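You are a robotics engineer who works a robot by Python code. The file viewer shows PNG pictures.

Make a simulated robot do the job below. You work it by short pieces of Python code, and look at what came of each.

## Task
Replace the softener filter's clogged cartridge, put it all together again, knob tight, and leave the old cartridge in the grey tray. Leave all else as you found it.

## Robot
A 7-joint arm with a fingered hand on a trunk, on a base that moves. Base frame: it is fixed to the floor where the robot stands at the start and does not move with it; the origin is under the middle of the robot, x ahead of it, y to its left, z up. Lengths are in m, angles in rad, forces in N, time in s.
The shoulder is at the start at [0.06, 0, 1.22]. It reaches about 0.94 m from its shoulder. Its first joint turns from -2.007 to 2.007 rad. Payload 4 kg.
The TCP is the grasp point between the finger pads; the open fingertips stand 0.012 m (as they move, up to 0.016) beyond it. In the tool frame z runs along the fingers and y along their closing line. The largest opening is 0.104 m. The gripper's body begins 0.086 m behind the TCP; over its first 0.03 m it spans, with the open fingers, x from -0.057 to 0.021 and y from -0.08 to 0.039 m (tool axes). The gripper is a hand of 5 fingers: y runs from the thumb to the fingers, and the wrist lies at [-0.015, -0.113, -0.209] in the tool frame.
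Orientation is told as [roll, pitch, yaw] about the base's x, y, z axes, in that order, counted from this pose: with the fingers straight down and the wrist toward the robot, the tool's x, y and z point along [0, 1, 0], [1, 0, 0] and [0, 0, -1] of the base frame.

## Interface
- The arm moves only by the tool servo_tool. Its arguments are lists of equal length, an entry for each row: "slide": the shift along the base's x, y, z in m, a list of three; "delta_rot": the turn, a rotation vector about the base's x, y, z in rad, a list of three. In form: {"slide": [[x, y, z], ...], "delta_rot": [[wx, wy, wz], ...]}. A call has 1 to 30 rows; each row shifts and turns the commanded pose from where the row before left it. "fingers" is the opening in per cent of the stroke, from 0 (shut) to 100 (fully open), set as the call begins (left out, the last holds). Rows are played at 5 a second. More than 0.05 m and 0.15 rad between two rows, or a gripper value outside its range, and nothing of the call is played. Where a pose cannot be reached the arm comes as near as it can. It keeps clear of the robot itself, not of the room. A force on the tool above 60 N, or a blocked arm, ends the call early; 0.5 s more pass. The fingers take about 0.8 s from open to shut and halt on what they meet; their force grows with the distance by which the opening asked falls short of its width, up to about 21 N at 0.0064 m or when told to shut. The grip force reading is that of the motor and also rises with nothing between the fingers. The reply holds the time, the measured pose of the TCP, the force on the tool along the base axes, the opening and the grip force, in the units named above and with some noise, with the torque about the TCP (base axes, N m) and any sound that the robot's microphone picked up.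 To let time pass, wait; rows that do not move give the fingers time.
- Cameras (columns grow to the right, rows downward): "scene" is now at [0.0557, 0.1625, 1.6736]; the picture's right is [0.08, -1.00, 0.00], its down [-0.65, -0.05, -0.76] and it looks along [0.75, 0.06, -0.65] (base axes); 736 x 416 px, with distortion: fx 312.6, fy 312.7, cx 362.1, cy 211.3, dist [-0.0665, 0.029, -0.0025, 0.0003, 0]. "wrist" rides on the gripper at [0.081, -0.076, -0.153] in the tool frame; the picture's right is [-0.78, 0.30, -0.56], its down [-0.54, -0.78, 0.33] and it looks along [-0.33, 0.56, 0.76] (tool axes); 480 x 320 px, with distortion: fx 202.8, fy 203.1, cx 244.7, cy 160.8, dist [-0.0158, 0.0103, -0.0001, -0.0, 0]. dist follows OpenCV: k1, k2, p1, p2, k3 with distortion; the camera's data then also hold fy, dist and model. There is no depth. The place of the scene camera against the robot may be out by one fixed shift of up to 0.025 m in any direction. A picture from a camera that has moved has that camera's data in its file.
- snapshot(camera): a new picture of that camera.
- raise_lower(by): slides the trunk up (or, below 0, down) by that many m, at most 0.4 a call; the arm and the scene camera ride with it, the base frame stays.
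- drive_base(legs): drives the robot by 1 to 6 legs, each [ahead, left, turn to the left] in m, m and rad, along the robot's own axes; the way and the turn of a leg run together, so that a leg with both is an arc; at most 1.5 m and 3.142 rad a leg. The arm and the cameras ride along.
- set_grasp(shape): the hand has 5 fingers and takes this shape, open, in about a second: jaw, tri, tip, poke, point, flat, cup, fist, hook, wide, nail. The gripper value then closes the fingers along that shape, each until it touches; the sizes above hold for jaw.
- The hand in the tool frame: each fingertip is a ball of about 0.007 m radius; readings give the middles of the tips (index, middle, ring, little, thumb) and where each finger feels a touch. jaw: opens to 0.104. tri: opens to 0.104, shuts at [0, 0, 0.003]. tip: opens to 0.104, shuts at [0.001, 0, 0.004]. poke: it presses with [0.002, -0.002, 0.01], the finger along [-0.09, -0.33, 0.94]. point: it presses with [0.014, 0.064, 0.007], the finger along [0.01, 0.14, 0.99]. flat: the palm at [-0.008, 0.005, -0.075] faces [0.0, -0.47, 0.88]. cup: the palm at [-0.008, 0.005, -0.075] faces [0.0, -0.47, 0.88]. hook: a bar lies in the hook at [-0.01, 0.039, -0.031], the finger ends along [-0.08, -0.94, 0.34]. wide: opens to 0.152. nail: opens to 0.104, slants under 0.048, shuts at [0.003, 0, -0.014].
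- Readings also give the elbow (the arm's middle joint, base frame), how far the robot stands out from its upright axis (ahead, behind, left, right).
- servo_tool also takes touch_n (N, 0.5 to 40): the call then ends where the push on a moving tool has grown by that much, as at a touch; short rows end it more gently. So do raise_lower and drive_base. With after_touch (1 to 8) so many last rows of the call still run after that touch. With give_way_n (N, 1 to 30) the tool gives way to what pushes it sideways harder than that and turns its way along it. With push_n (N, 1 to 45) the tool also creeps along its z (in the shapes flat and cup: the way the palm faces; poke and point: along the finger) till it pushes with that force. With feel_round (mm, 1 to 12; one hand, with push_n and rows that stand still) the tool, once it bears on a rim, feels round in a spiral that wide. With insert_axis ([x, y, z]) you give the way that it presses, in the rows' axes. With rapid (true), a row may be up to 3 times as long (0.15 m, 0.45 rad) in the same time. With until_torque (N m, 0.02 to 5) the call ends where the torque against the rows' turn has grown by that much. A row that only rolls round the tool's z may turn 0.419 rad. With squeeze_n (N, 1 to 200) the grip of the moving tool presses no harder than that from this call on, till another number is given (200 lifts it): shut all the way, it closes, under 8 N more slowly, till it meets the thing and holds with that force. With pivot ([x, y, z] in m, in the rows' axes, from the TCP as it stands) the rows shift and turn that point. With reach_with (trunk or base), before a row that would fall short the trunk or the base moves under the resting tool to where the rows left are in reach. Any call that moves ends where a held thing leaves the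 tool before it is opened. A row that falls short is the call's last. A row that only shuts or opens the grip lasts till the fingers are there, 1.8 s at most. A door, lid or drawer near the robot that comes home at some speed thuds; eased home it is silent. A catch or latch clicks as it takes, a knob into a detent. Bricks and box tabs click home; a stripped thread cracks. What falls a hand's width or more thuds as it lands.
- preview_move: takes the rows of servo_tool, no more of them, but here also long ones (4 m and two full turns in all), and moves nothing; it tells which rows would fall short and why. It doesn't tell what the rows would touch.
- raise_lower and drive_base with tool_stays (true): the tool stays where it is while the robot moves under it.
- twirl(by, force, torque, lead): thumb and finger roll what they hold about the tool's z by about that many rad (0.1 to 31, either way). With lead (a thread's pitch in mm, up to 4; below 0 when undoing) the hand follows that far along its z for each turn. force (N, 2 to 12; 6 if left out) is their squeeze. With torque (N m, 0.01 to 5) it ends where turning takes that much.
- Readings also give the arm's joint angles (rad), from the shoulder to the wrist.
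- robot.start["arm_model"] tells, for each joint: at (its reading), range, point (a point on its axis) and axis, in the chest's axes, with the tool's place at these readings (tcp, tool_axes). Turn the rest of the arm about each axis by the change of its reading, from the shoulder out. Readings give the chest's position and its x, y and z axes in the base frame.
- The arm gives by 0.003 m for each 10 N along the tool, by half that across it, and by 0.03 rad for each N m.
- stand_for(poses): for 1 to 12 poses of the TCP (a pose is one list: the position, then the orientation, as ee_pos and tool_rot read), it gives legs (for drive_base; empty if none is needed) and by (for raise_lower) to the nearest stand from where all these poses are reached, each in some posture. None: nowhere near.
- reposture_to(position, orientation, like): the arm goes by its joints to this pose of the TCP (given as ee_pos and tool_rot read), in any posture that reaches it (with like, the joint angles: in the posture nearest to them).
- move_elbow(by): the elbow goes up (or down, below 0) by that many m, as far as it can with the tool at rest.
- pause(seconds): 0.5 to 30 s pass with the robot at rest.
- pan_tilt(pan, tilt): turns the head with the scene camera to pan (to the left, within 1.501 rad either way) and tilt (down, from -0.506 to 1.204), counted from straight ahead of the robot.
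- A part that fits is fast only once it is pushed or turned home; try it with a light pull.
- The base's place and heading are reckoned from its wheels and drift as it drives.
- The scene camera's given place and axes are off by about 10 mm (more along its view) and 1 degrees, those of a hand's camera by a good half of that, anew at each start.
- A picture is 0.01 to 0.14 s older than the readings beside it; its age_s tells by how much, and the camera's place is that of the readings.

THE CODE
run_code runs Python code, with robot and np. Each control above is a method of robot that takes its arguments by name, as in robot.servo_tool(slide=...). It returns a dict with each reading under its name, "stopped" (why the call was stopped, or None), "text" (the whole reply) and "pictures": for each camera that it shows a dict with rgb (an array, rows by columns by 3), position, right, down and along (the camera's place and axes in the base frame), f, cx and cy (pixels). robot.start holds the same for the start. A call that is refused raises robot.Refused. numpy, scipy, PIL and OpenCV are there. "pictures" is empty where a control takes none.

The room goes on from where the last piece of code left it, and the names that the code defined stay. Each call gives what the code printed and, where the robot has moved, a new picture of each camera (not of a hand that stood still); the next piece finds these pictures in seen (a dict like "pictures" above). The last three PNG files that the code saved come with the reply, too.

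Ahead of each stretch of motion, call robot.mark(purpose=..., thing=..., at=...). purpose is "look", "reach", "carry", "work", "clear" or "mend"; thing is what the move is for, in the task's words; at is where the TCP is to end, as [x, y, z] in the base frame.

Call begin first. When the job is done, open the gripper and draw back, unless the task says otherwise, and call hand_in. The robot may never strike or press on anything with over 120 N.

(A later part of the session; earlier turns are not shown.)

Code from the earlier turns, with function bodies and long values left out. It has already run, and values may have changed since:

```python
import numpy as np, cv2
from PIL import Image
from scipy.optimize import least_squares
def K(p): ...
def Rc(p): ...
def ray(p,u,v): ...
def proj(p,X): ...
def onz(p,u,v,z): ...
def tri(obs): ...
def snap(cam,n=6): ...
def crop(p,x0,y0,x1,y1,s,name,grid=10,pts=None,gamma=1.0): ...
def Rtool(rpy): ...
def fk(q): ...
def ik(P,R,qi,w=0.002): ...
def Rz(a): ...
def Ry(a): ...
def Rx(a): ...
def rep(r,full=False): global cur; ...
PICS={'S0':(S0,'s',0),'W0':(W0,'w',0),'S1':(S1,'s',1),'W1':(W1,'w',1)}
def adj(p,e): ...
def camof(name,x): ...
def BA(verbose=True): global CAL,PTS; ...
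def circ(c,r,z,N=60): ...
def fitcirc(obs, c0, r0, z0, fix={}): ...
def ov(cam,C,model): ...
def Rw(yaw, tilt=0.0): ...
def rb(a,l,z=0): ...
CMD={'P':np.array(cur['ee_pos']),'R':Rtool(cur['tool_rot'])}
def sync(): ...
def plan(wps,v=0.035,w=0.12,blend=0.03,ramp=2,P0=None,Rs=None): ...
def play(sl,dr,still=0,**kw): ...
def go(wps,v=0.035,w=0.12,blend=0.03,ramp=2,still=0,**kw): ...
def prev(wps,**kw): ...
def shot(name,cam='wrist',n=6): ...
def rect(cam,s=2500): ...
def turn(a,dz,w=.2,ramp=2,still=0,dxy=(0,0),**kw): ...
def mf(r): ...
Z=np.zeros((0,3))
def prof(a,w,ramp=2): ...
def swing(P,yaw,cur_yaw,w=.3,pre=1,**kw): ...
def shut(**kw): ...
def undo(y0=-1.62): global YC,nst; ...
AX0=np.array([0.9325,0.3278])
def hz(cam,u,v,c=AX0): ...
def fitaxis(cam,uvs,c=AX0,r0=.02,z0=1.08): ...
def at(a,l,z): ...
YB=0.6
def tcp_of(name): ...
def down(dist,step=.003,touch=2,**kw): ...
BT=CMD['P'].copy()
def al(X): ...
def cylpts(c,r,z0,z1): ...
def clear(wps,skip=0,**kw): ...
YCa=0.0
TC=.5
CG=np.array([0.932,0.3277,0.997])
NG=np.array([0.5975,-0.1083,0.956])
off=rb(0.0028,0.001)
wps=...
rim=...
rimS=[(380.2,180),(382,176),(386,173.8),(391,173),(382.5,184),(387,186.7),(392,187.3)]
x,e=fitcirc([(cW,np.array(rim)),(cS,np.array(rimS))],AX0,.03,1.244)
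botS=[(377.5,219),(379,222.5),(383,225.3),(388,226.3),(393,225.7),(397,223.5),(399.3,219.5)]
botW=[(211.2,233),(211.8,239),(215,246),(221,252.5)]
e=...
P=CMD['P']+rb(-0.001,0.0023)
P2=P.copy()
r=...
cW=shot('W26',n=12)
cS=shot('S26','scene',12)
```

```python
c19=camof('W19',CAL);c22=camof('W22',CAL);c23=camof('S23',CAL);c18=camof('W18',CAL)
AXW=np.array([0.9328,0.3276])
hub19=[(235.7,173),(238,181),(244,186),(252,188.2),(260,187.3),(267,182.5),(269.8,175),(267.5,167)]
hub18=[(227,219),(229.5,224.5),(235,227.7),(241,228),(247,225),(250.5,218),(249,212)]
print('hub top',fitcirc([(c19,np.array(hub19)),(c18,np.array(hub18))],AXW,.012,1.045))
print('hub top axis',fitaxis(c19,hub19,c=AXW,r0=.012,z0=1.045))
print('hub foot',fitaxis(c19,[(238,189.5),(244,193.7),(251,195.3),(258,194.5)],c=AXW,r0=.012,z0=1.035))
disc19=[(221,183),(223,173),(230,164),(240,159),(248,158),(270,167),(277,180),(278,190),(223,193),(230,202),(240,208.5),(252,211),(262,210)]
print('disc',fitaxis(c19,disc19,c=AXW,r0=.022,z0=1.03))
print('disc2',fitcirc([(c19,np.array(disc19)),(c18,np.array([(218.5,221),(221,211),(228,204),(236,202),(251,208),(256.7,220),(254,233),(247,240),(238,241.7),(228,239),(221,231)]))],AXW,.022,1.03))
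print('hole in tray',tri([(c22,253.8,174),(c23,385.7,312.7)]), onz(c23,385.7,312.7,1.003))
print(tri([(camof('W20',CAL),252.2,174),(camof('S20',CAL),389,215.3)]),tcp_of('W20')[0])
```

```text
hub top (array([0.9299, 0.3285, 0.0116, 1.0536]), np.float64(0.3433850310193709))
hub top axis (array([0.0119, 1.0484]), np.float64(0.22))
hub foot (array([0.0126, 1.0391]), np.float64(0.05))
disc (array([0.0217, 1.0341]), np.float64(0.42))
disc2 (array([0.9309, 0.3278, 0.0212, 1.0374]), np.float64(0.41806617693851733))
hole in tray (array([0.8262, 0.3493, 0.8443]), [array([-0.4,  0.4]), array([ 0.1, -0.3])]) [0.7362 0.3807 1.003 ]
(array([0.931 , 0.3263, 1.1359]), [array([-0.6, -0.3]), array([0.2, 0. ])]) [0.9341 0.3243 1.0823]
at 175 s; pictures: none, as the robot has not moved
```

```python
RG_=np.r_[onz(c23,385.7,312.7,1.008)[:2],1.005];print(RG_)
P=CMD['P'].copy()
wps=[(P+[0,0,.145],None),(at(-0.10,-0.005,1.135),Rw(.3,.25)),(RG_+[0,0,.075],Rw(YB)),(RG_+[0,0,.04],Rw(YB))]
clear(wps,v=.035,blend=.025)
robot.mark(purpose='clear',thing='new cartridge',at=wps[0][0].round(3).tolist())
r=play(Z,Z,still=1,fingers=80)
robot.mark(purpose='reach',thing='red disc',at=RG_.round(3).tolist())
r=go(wps[:1],v=.035,ramp=1)
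r=go(wps[1:],v=.035,fingers=46)
cW=shot('W27',n=12);crop(cW,185,165,285,265,10,'a.png',gamma=.9);print(tcp_of('W27')[0],CMD['P'])
cS=shot('S27','scene',12);crop(cS,350,215,440,365,7,'b.png',gamma=.7)
```

```text
[0.7333 0.3817 1.005 ]
stand [ 3.7  3.6  4.7  6.2  7.6  8.5  9.2 10.3 11.9 14.1 16.6 19.1 19.4 19.4]
bowl [18.7 20.  21.8 23.9 25.2 25.2 24.7 24.4 24.1 23.8 23.9 23.9 23.4 23. ]
t 176.4 pos [0.9339, 0.329, 0.9977] rot [0.48, -0.004, -0.273] F [0.1, 0.1, -0.1] T [0.02, 0.0, 0.02] open 0.0846 grip 0.1 stopped None ['mean force: [0.32, 0.53, 0.5]', "joints allow a turn about the tool's z of: [2.618, -2.618]"]
t 178.1 pos [0.9351, 0.3297, 1.1417] rot [0.48, -0.002, -0.273] F [0.1, 0.4, -0.2] T [0.0, 0.04, 0.0] open 0.0846 grip 0.0 stopped None ["joints allow a turn about the tool's z of: [2.269, -2.443]"]
t 180.6 pos [0.7334, 0.3814, 1.0443] rot [-0.003, 0.006, 0.328] F [0.6, -0.5, 0.3] T [-0.02, 0.01, 0.0] open 0.0477 grip 0.1 stopped None ["joints allow a turn about the tool's z of: [6.283, -3.665]"]
[0.7356 0.3808 1.0452] [0.7333 0.3817 1.045 ]
at 181 s; pictures: scene, wrist, a.png, b.png
```

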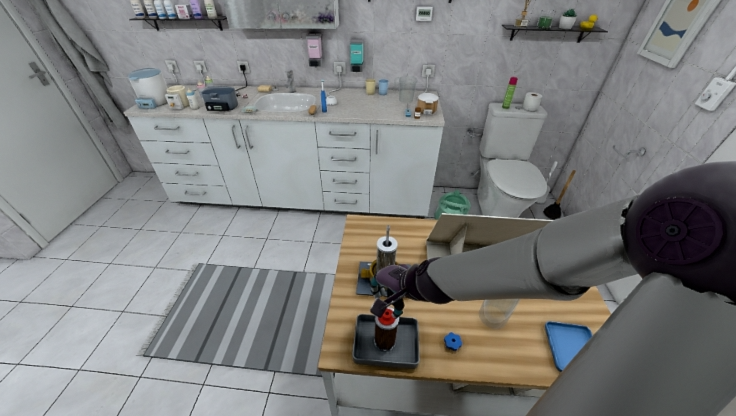

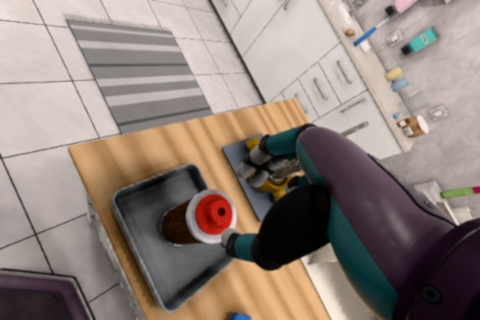

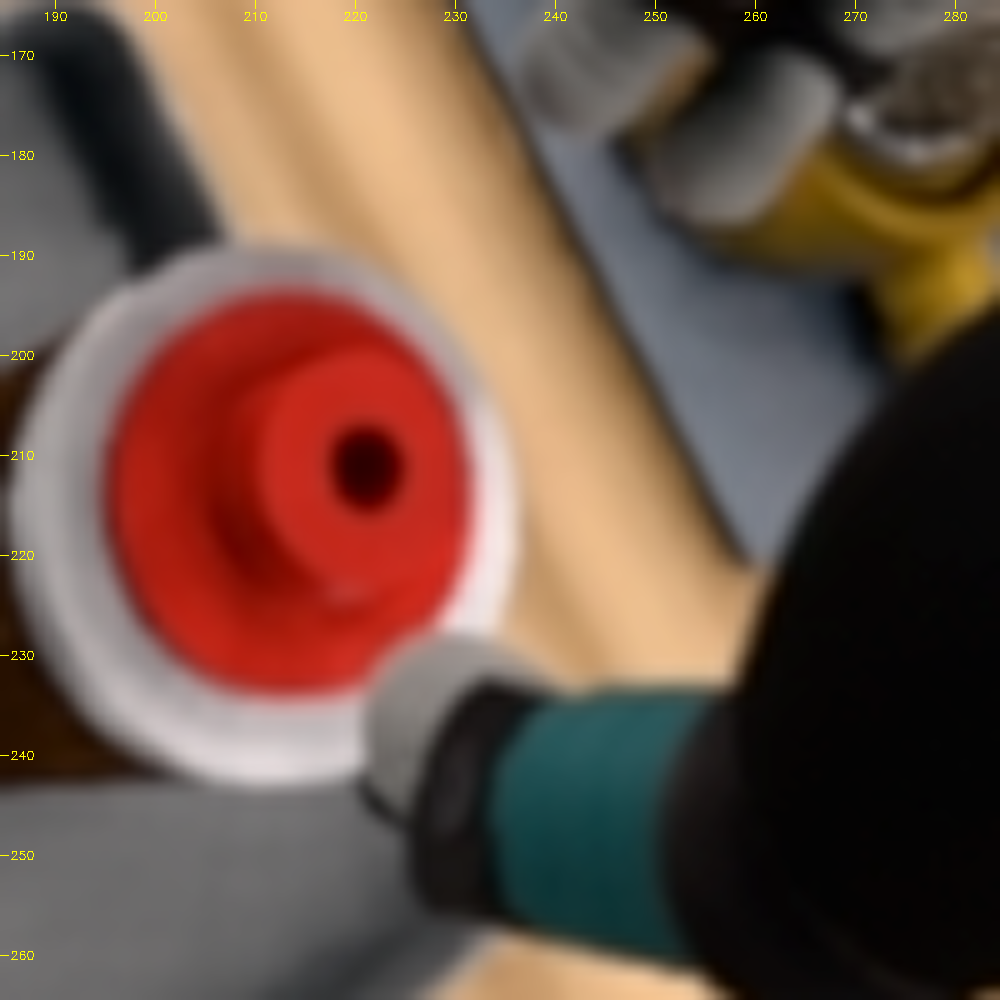

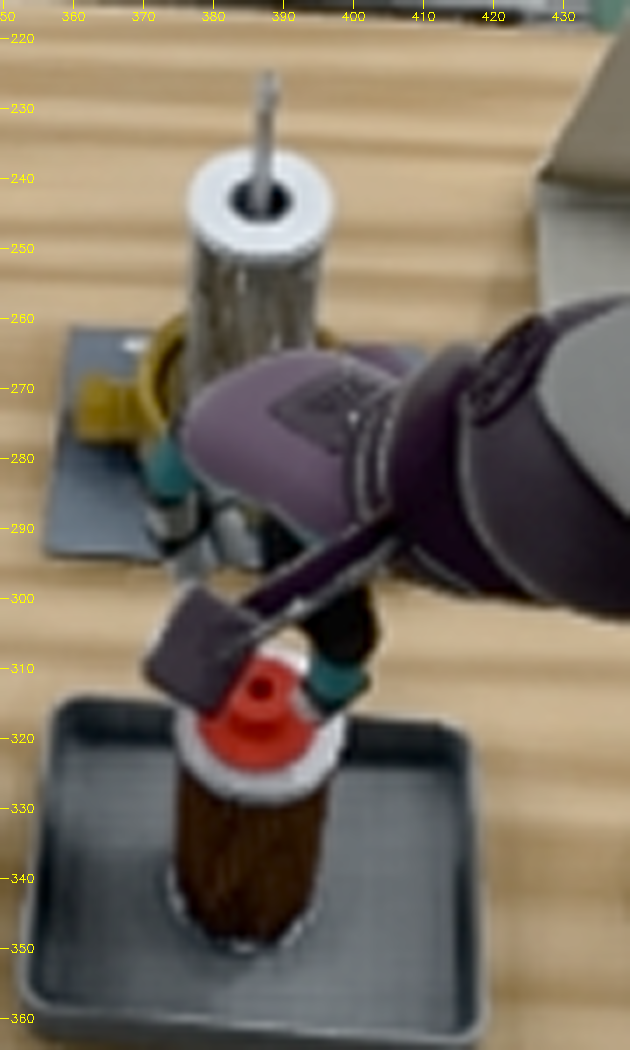

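```python
cW=camof('W27',CAL);cS=camof('S27',CAL)
print(tri([(cW,221.2,211.2),(c22,253.8,174)]),tri([(cW,221.2,211.2),(cS,386.7,312.7)]))
disc=[(195,213),(197,204),(204,196),(213,193),(221,195),(228,202),(231.8,214),(197,223),(203,231),(213,234.7)]
cap=[(185.5,215),(188,203),(197,193),(211,188.7),(222,191),(231,199),(236.3,215),(188,228),(197,238.5),(211,243)]
print('disc',fitcirc([(cW,np.array(disc))],RG_[:2],.022,.993,fix={2:.0218}))
for z in(.989,.993):print(fitcirc([(cW,np.array(disc))],RG_[:2],.022,z,fix={3:z}))
print('cap',fitcirc([(cW,np.array(cap))],RG_[:2],.03,.985,fix={3:.985}))
for z in (1.002,1.005,1.008): print(onz(cW,221.2,211.2,z))
print('new cap',fitaxis(cS,[(376.5,243),(379,238),(387,235.7),(394,238.5),(397,244),(394,249),(387,251),(380,249)],c=AXW,r0=.03,z0=1.027))
c16=camof('S16',CAL);print('old cap',fitaxis(c16,[(376.5,243),(379,238),(387,235.7),(394,238.5),(397,244),(394,249),(387,251),(380,249)],c=AXW,r0=.03,z0=1.027))
a=np.hstack([PICS[k][0]['rgb'][220:262,368:406] for k in('S16','S27')]);Image.fromarray(cv2.resize(a,None,fx=14,fy=14,interpolation=cv2.INTER_CUBIC)).save('a.png')
```

```text
(array([0.7448, 0.3721, 0.9799]), [array([ 1.5, -0.1]), array([-1.4,  1.5])]) (array([0.7224, 0.3853, 1.0254]), [array([ 1.3, -0.1]), array([-0.2,  0.5])])
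disc (array([0.7297, 0.3814, 0.0218, 0.9926]), np.float64(0.12392385142149026))
(array([0.7313, 0.3805, 0.0222, 0.989 ]), np.float64(0.12336847313827791))
(array([0.7295, 0.3815, 0.0218, 0.993 ]), np.float64(0.12343260874969267))
cap (array([0.7305, 0.3801, 0.0301, 0.985 ]), np.float64(0.5297705934653089))
[0.7326 0.3797 1.002 ]
[0.7312 0.3805 1.005 ]
[0.7297 0.3813 1.008 ]
new cap (array([0.029 , 1.0289]), np.float64(0.1))
old cap (array([0.029 , 1.0288]), np.float64(0.11))
at 181 s; pictures: a.png
```

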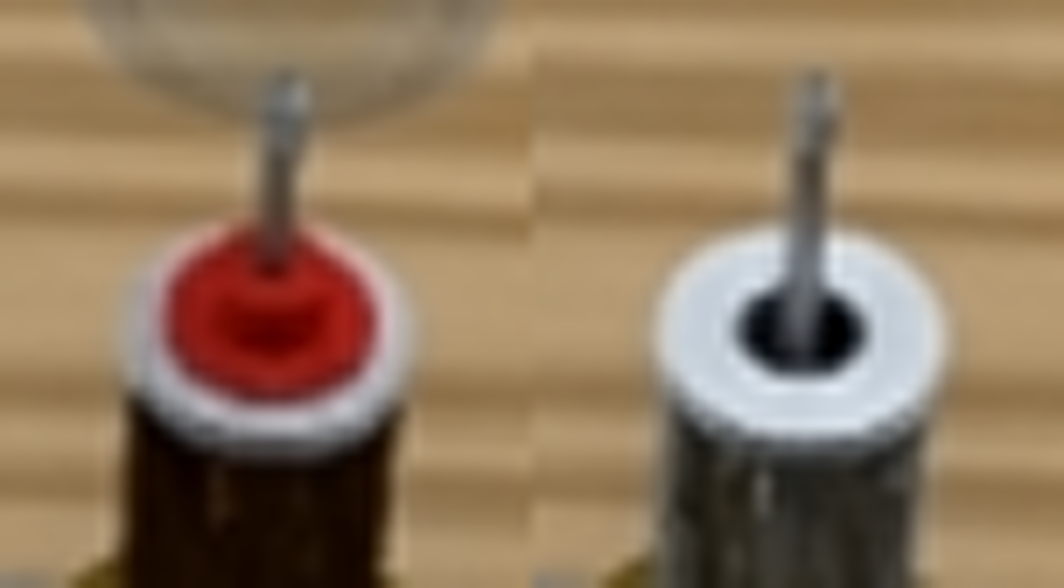

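```python
def shut(**kw):
    r=play(Z,Z,still=1,fingers=0,**kw)
    if r['grip_force']<5: r=play(Z,Z,still=3,fingers=0,**kw)
    return r
RG_=np.array([0.7300,0.3813,1.005])
r=go([(RG_+[0,0,.02],None),(RG_,None)],v=.015,ramp=1)
if not r['stopped']: r=shut(squeeze_n=14)
print(r['fingertips'])
cW=shot('W28',n=12);crop(cW,195,150,295,250,10,'a.png',gamma=.9);print(tcp_of('W28')[0],CMD['P'])
```

```text
t 181.8 pos [0.7293, 0.3805, 1.0041] rot [-0.001, 0.006, 0.326] F [0.4, -0.7, 0.0] T [-0.01, 0.02, -0.03] open 0.0477 grip 0.1 stopped None ["joints allow a turn about the tool's z of: [6.283, -3.665]"]
t 183.3 pos [0.7303, 0.3808, 1.0037] rot [-0.003, 0.004, 0.326] F [1.2, 0.9, 3.4] T [0.01, -0.03, 0.0] open 0.0267 grip 0.0 stopped None ['mean force: [0.41, 0.14, 0.9]', 'touch: [[0.0078, 0.0144, 0.0098], -, -, -, -]', "joints allow a turn about the tool's z of: [6.283, -3.665]"]
t 184.5 pos [0.7299, 0.3809, 1.0044] rot [-0.001, 0.004, 0.326] F [-0.5, -0.3, 4.0] T [0.07, 0.01, 0.0] open 0.0193 grip 13.9 stopped None ['mean force: [0.29, 0.0, 3.89]', 'touch: [[0.0076, 0.0175, 0.0116], [-0.0062, 0.0073, 0.0017], -, -, [-0.0008, -0.0248, 0.0115]]', "joints allow a turn about the tool's z of: [6.283, -3.665]"]
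[[0.0088, 0.0148, 0.0048], [-0.0086, 0.0136, 0.0005], [-0.0244, -0.0063, -0.0627], [-0.0361, -0.0081, -0.0668], [-0.0006, -0.0228, 0.0028]]
[0.7323 0.3801 1.006 ] [0.73   0.3813 1.005 ]
at 185 s; pictures: scene, wrist, a.png
```

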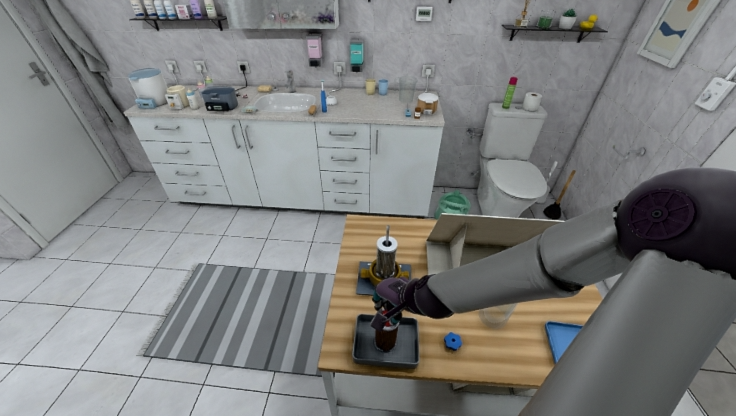

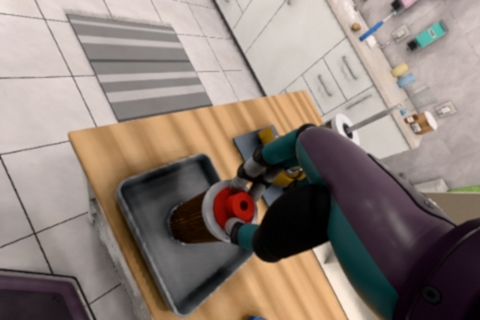

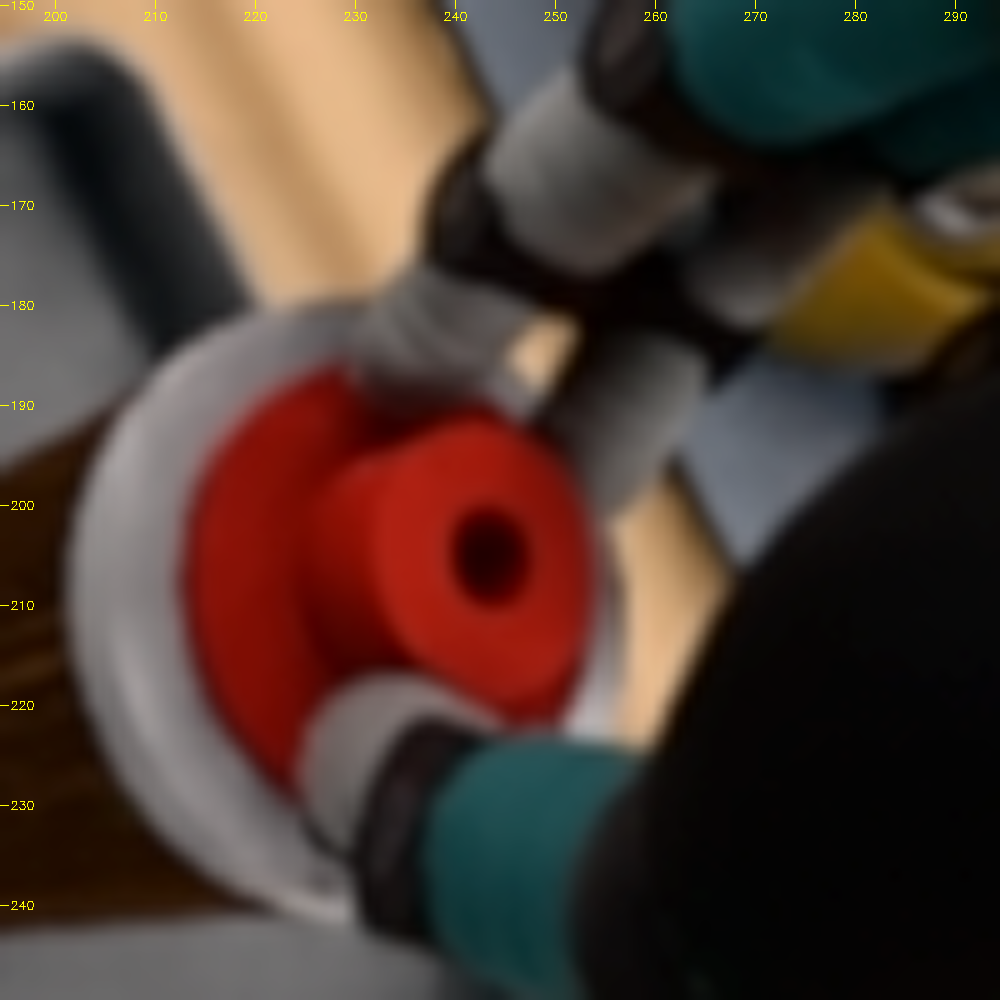

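```python
P=CMD['P']+CMD['R']@np.array([-0.0007,-0.0035,0])+[0,0,.003]
robot.mark(purpose='mend',thing='red disc',at=P.round(3).tolist())
d=P-CMD['P']
r=play(np.array([[0,0,0],[0,0,0],[0,0,d[2]],[d[0],d[1],0]]),np.zeros((4,3)),still=1,fingers=33)
r=shut(squeeze_n=14);print(r['fingertips'])
cW=shot('W29',n=12);crop(cW,195,150,295,250,10,'a.png',gamma=.7);print(tcp_of('W29')[0],CMD['P'])
```

```text
t 187.0 pos [0.7266, 0.3789, 1.0063] rot [-0.001, 0.006, 0.326] F [-0.7, 0.5, -0.1] T [0.03, -0.02, 0.03] open 0.0339 grip 0.0 stopped None ["joints allow a turn about the tool's z of: [6.283, -3.665]"]
t 188.5 pos [0.7263, 0.3789, 1.0061] rot [-0.001, 0.006, 0.326] F [1.1, 0.4, 0.1] T [0.03, 0.04, -0.04] open 0.0177 grip 8.5 stopped None ['mean force: [0.21, 0.13, 0.18]', 'touch: [[0.0061, 0.0094, 0.0044], [-0.0073, 0.0095, 0.0038], -, -, [-0.0006, -0.0118, 0.0028]]', "joints allow a turn about the tool's z of: [6.283, -3.665]"]
[[0.0086, 0.0128, 0.0048], [-0.0088, 0.015, 0.0037], [-0.0251, -0.0073, -0.0567], [-0.0357, -0.0085, -0.0641], [0.0003, -0.017, 0.0028]]
[0.7287 0.3788 1.0083] [0.7269 0.3796 1.008 ]
at 188 s; pictures: scene, wrist, a.png
```

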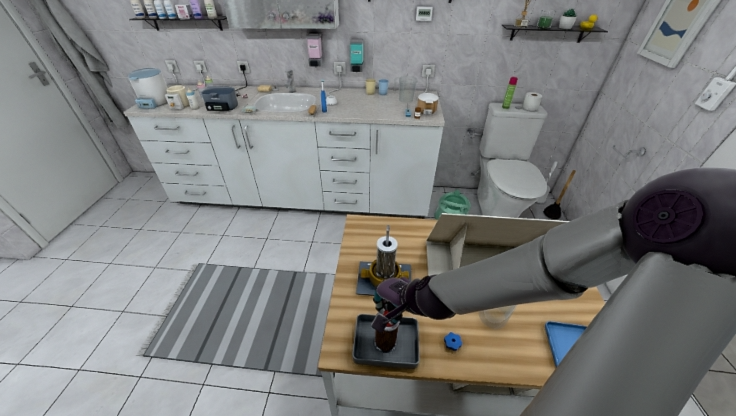

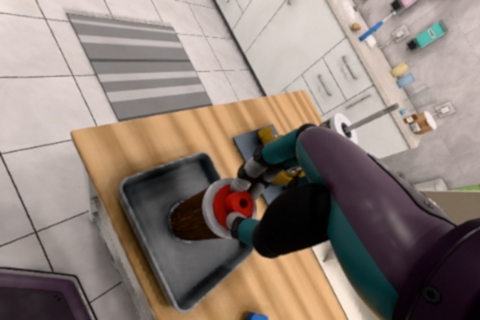

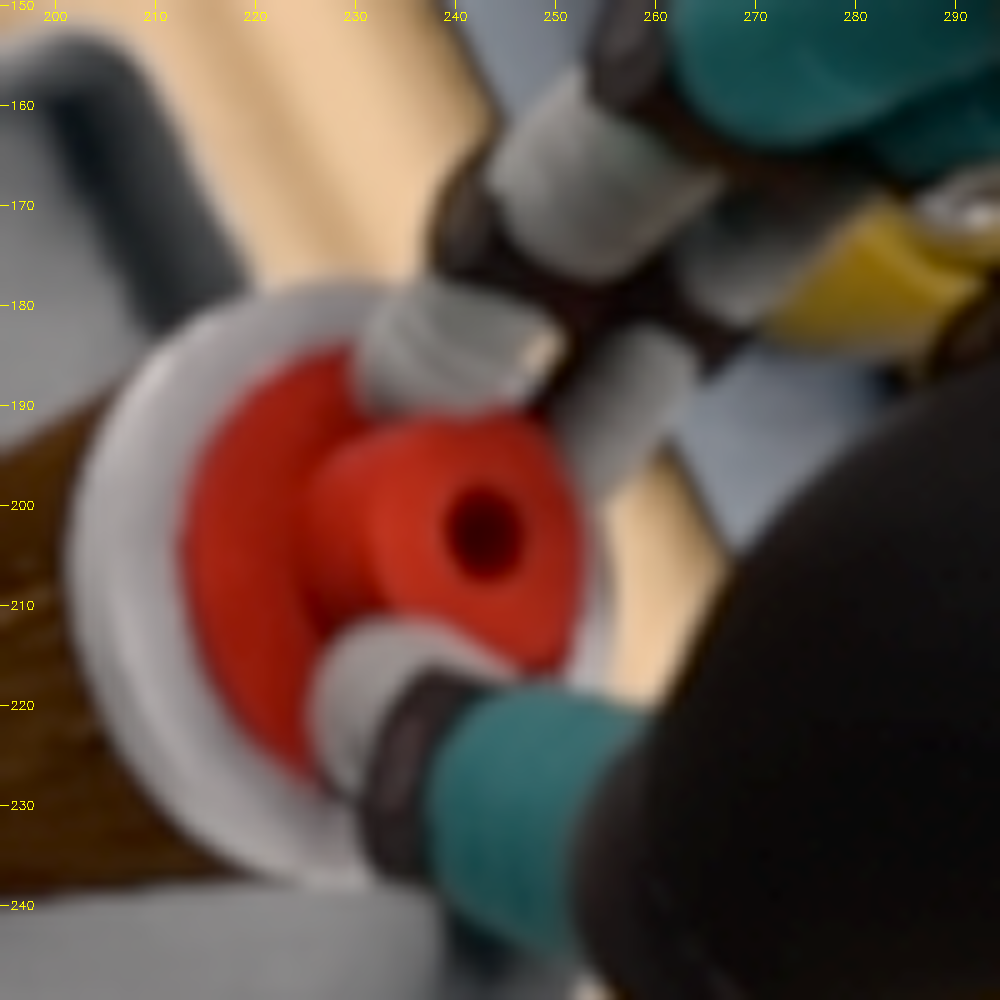

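```python
robot.mark(purpose='carry',thing='red disc',at=[0.932,0.328,1.049])
P=CMD['P'].copy();RGP=P.copy()
r=go([(P+[0,0,.025],None)],v=.007,ramp=1)
cW=shot('W30',n=6);crop(cW,195,150,295,250,7,'c.png',gamma=.7)
print(r['grip_force'],r['opening'])
if abs(r['wrist_force'][2])<2.5 and r['opening']>0.012:
    r=go([(P+[0,0,.09],None),(at(-0.08,0,1.15),None),(np.array([0.932,0.3277,1.15]),None),(np.array([0.932,0.3277,1.14]),None)],v=.03,ramp=2)
cW=shot('W31',n=12);crop(cW,185,160,285,260,10,'a.png',gamma=.7);print(tcp_of('W31')[0],CMD['P'])
cS=shot('S31','scene',12);crop(cS,365,195,415,260,14,'b.png',gamma=.7,grid=5)
```

```text
t 189.9 pos [0.7264, 0.3793, 1.0314] rot [-0.003, 0.006, 0.326] F [-0.1, -0.1, 0.7] T [0.0, -0.02, -0.02] open 0.0172 grip 9.5 stopped None ['touch: [[0.0063, 0.0089, 0.0037], [-0.0078, 0.01, 0.0034], -, -, [-0.0014, -0.0118, 0.0023]]', "joints allow a turn about the tool's z of: [6.283, -3.665]"]
9.5 0.0172
t 192.8 pos [0.9323, 0.3283, 1.1381] rot [-0.003, 0.006, 0.326] F [1.3, -0.5, -0.2] T [-0.02, 0.01, -0.01] open 0.0153 grip 10.4 stopped None ['touch: [[0.0058, 0.008, 0.004], [-0.0073, 0.0097, 0.0038], -, -, [-0.001, -0.0123, 0.0029]]', "joints allow a turn about the tool's z of: [2.618, -1.745]"]
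[0.935  0.3277 1.1393] [0.932  0.3277 1.14  ]
at 193 s; pictures: scene, wrist, c.png, a.png, b.png
```

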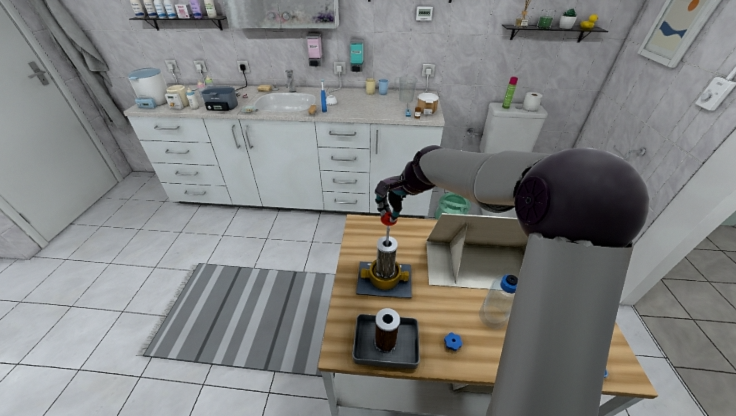

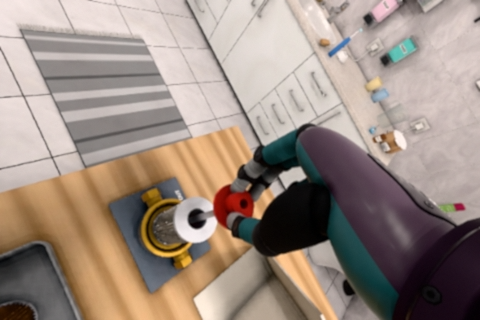

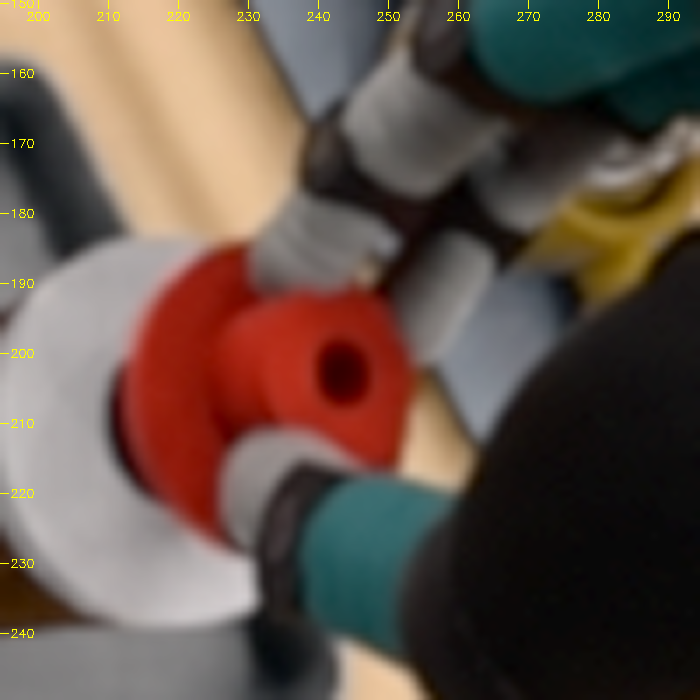

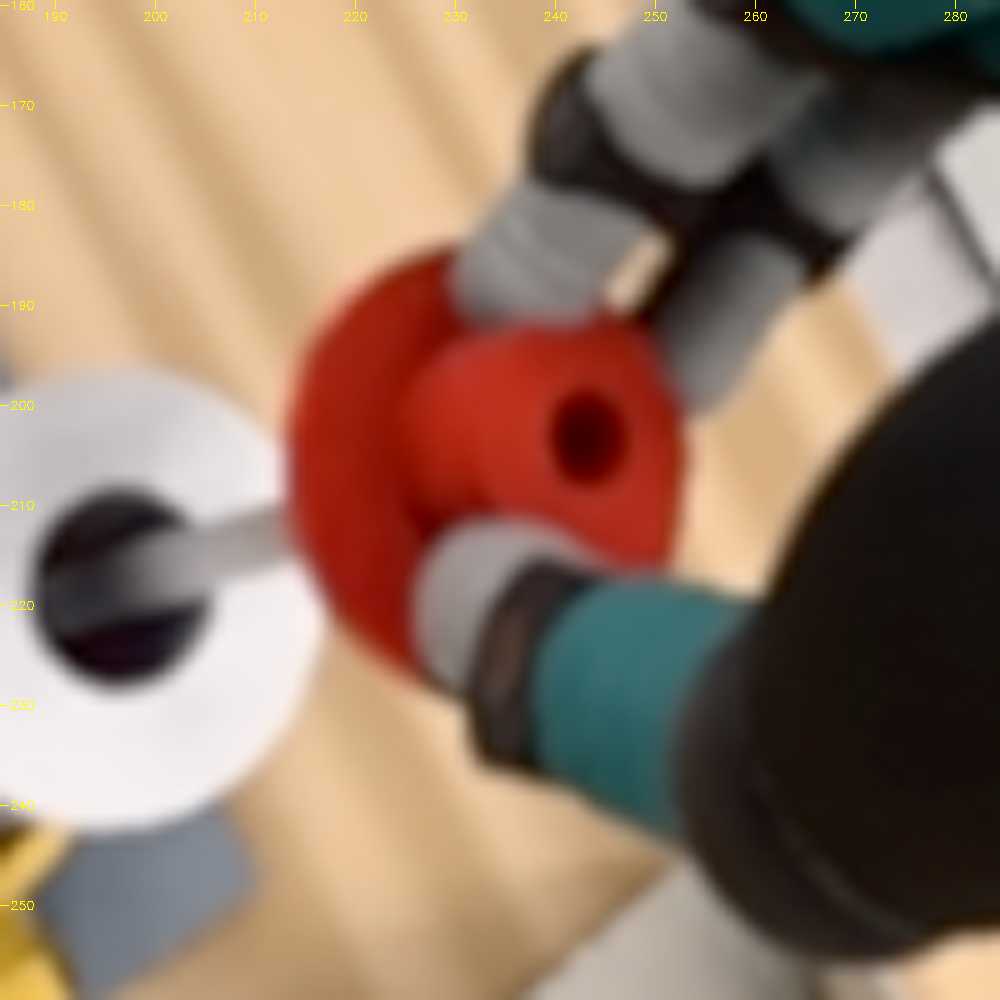

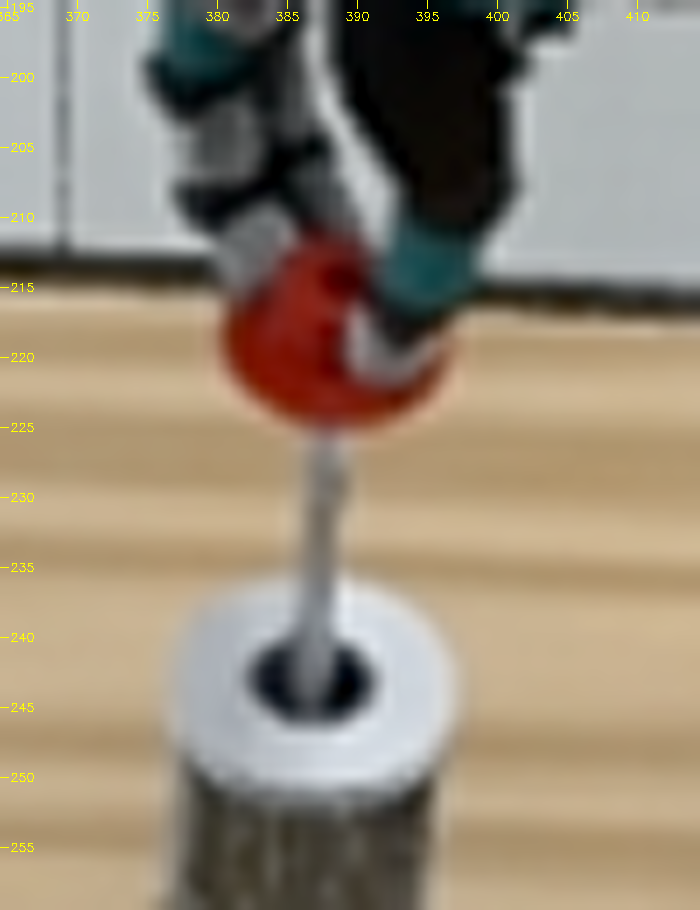

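```python
cW=camof('W31',CAL);cS=camof('S31',CAL)
X,e=tri([(cW,243.3,203.3),(cS,388.9,214.3)]);print('hole',X,e)
print('hole z fixed',onz(cW,243.3,203.3,1.1405))
disc=[(213,206),(215,196),(221,188),(229,184),(215,216),(220,223.5),(226,228)]
discS=[(380.2,218.5),(381.5,222),(385,224.5),(389,225.2),(393,224.3),(396,221.5),(397,219)]
print('disc',fitcirc([(cW,np.array(disc)),(cS,np.array(discS))],AXW,.022,1.125))
print('cart hole',tri([(cW,196.5,218.2),(cS,386.6,243)]))
# rod: the vertical line nearest to both cameras' planes
def rodxy(obs):
    def f(c):
        res=[]
        for cam,u,v in obs:
            d=ray(cam,u,v)[:2];d/=np.linalg.norm(d);w=c-cam['position'][:2];res.append(d[0]*w[1]-d[1]*w[0])
        return res
    s=least_squares(f,AXW);return s.x,s.fun
print('rod',rodxy([(cW,205,215.3),(cW,212,213),(cS,387.7,227),(cS,387.2,234)]))
print('hole axis',rodxy([(cW,243.3,203.3),(cS,388.9,214.3)]))
```

```text
hole [0.9324 0.3272 1.1385] [array([0.1, 0.1]), array([-0.,  0.])]
hole z fixed [0.9312 0.3281 1.1405]
disc (array([0.9334, 0.3268, 0.0219, 1.1204]), np.float64(0.20131196543475716))
cart hole (array([0.9312, 0.3284, 1.0318]), [array([-0.2, -0.2]), array([ 0.1, -0. ])])
rod (array([0.9298, 0.3291]), array([ 0.    , -0.    ,  0.0001, -0.0001]))
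hole axis (array([0.9333, 0.3268]), array([-0.,  0.]))
at 193 s; pictures: none, as the robot has not moved
```

```python
CMD0=CMD['P'].copy()
sl=np.array([[-.0002,.0002,-.004]]+[[0,0,-.003]]*14)
r=play(sl,np.zeros_like(sl),touch_n=3)
if r['stopped']: CMD['P'][:2]=CMD0[:2]+[-.0002,.0002];CMD['R']=Rw(YB)
cW=shot('W32',n=12);crop(cW,185,160,285,260,10,'a.png',gamma=.7);print(tcp_of('W32')[0],CMD['P'])
cS=shot('S32','scene',12);crop(cS,365,200,415,265,14,'b.png',gamma=.7,grid=5)
```

```text
t 196.2 pos [0.933, 0.3283, 1.0936] rot [-0.003, 0.006, 0.326] F [-0.3, 0.6, -1.5] T [0.0, 0.03, 0.02] open 0.0154 grip 9.7 stopped None ['touch: [[0.0059, 0.0082, 0.0044], [-0.0075, 0.0099, 0.0031], -, -, [-0.0009, -0.012, 0.0032]]', "joints allow a turn about the tool's z of: [2.618, -1.745]"]
[0.933  0.3286 1.0945] [0.9318 0.3279 1.094 ]
at 196 s; pictures: scene, wrist, a.png, b.png
```

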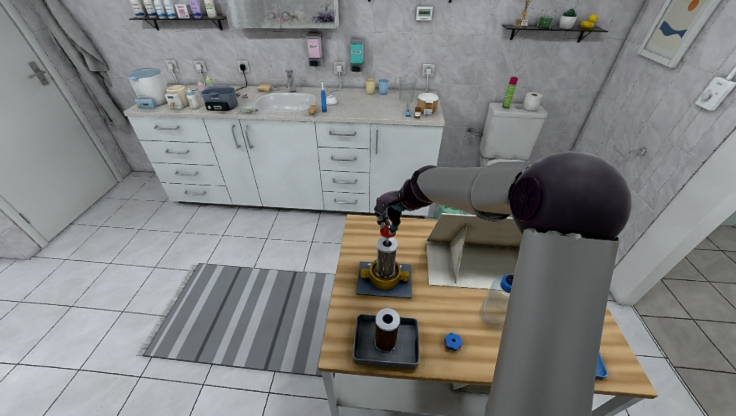

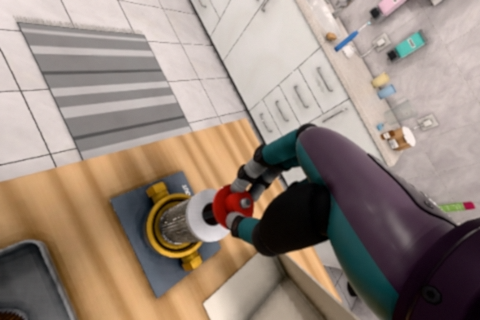

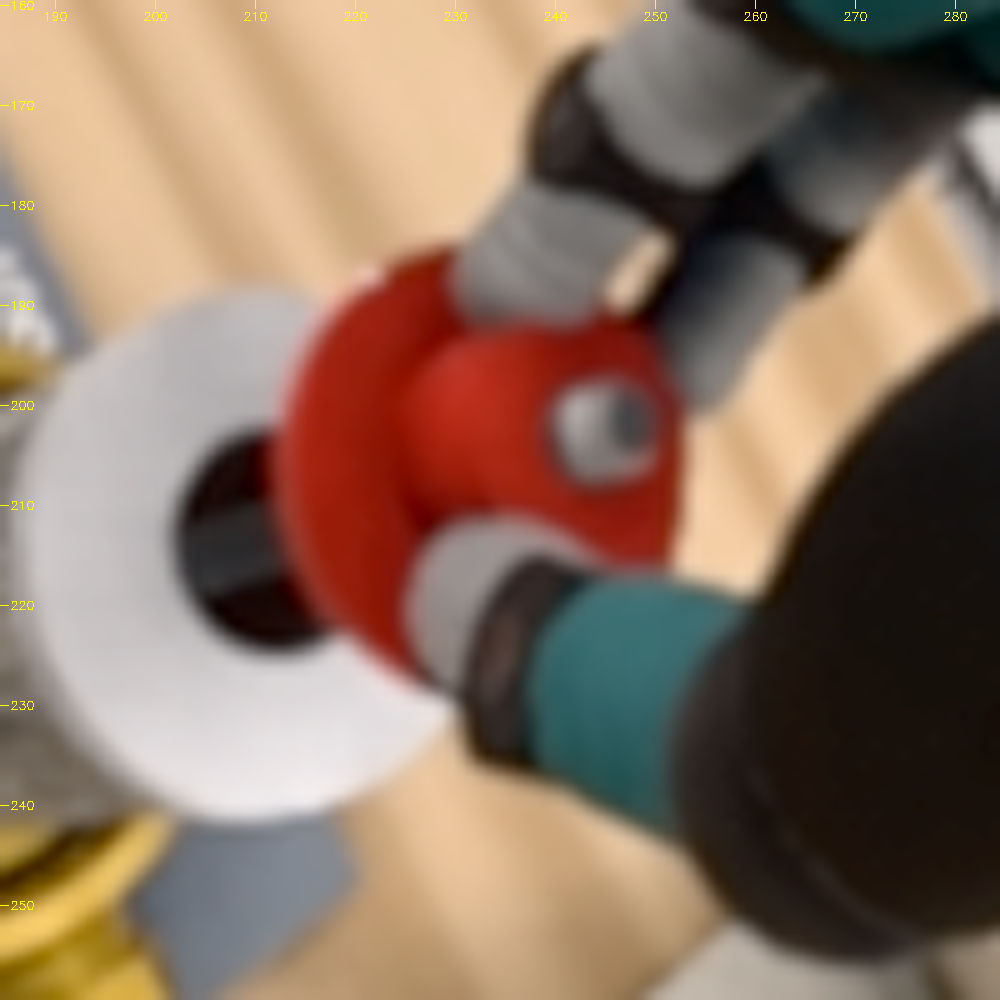

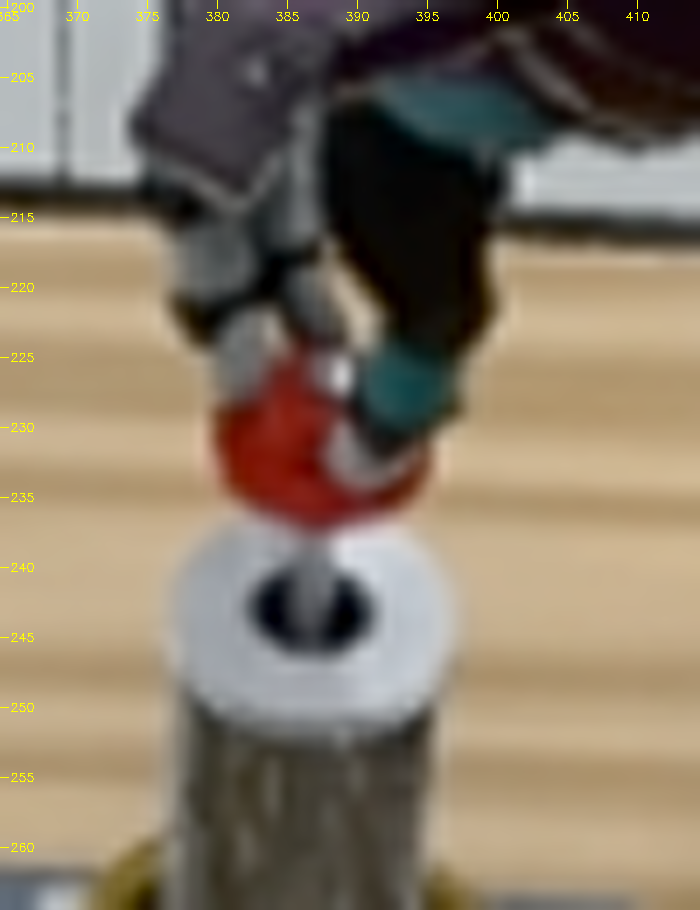

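```python
r=down(.054,step=.004,touch=4)
cW=shot('W33',n=12);crop(cW,185,160,305,260,9,'a.png',gamma=.7);print(tcp_of('W33')[0],CMD['P'])
```

```text
t 199.5 pos [0.9318, 0.3277, 1.0479] rot [-0.001, 0.006, 0.326] F [0.4, -0.3, 2.0] T [-0.02, 0.01, 0.0] open 0.016 grip 11.4 stopped stopped in row 14: the force on the tool changed by as much as was asked; the commanded pose now lies on the row's line, as far along as the tool got ['touch: [[0.0064, 0.0078, 0.0043], [-0.007, 0.0103, 0.0034], -, -, [-0.0005, -0.0123, 0.0027]]', "joints allow a turn about the tool's z of: [2.793, -1.92]", "stopped in row 14: the force on the tool changed by as much as was asked; the commanded pose now lies on the row's line, as far along as the tool got"]
[0.9339 0.3261 1.049 ] [0.9318 0.3279 1.0479]
at 199 s; pictures: scene, wrist, a.png
```

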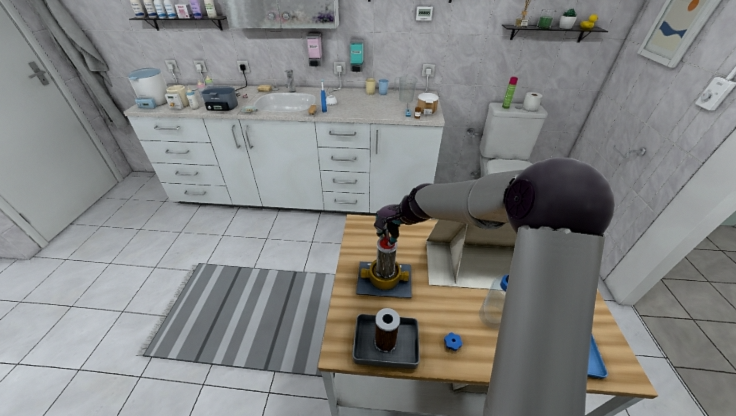

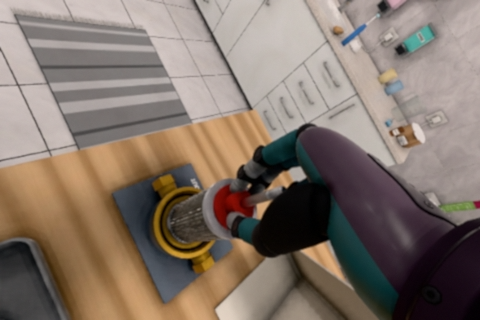

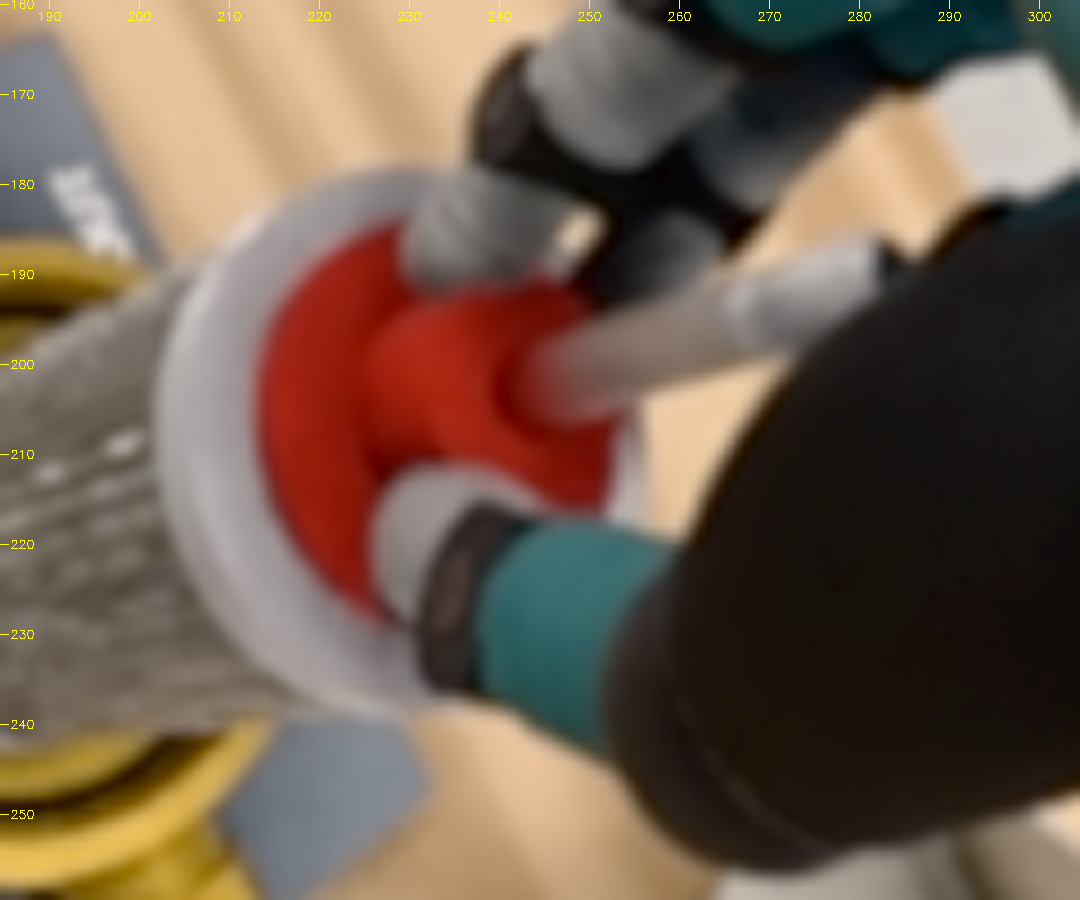

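```python
P=CMD['P'].copy()
wps=[(P+[0,0,.095],None),(at(-0.09,-0.09,1.14),None),(at(-0.112,-0.29,1.10),None),(BT+[0,0,.04],None)]
clear(wps,v=.035,blend=.025)
robot.mark(purpose='clear',thing='red disc',at=wps[0][0].round(3).tolist())
r=play(Z,Z,still=1,fingers=62,squeeze_n=200)
robot.mark(purpose='reach',thing='bowl',at=BT.round(3).tolist())
r=go(wps,v=.035,blend=.025)
cW=shot('W34',n=12);crop(cW,170,165,270,265,10,'a.png',gamma=.6);print(tcp_of('W34')[0],CMD['P'])
cS=shot('S34','scene',12)
a=np.hstack([PICS[k][0]['rgb'][220:295,362:410] for k in('S16','S34')]);Image.fromarray(cv2.resize(a,None,fx=11,fy=11,interpolation=cv2.INTER_CUBIC)).save('b.png')
```

```text
stand [7.8 7.8 8.3 9.1 8.8 8.4 7.8 6.5 5.3 5.  4.7 4.6 4.5 4.3 4.3 4.1]
bowl [22.6 23.5 25.2 25.6 23.5 21.3 19.4 16.9 13.9 11.1  8.7  6.8  5.4  4.   2.4  1.5]
t 201.1 pos [0.9313, 0.3279, 1.0478] rot [-0.003, 0.006, 0.326] F [0.2, 0.6, -0.6] T [0.03, -0.04, 0.02] open 0.0637 grip 0.0 stopped None ['mean force: [0.06, 0.23, 0.51]', "joints allow a turn about the tool's z of: [2.793, -1.92]"]
t 205.5 pos [0.7367, 0.0498, 1.0657] rot [-0.001, 0.006, 0.326] F [0.3, -0.2, 0.5] T [-0.02, 0.03, -0.03] open 0.0644 grip 0.2 stopped None ["joints allow a turn about the tool's z of: [4.363, -2.443]"]
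[0.7391 0.0521 1.0651] [0.7364 0.052  1.0661]
at 206 s; pictures: scene, wrist, a.png, b.png
```

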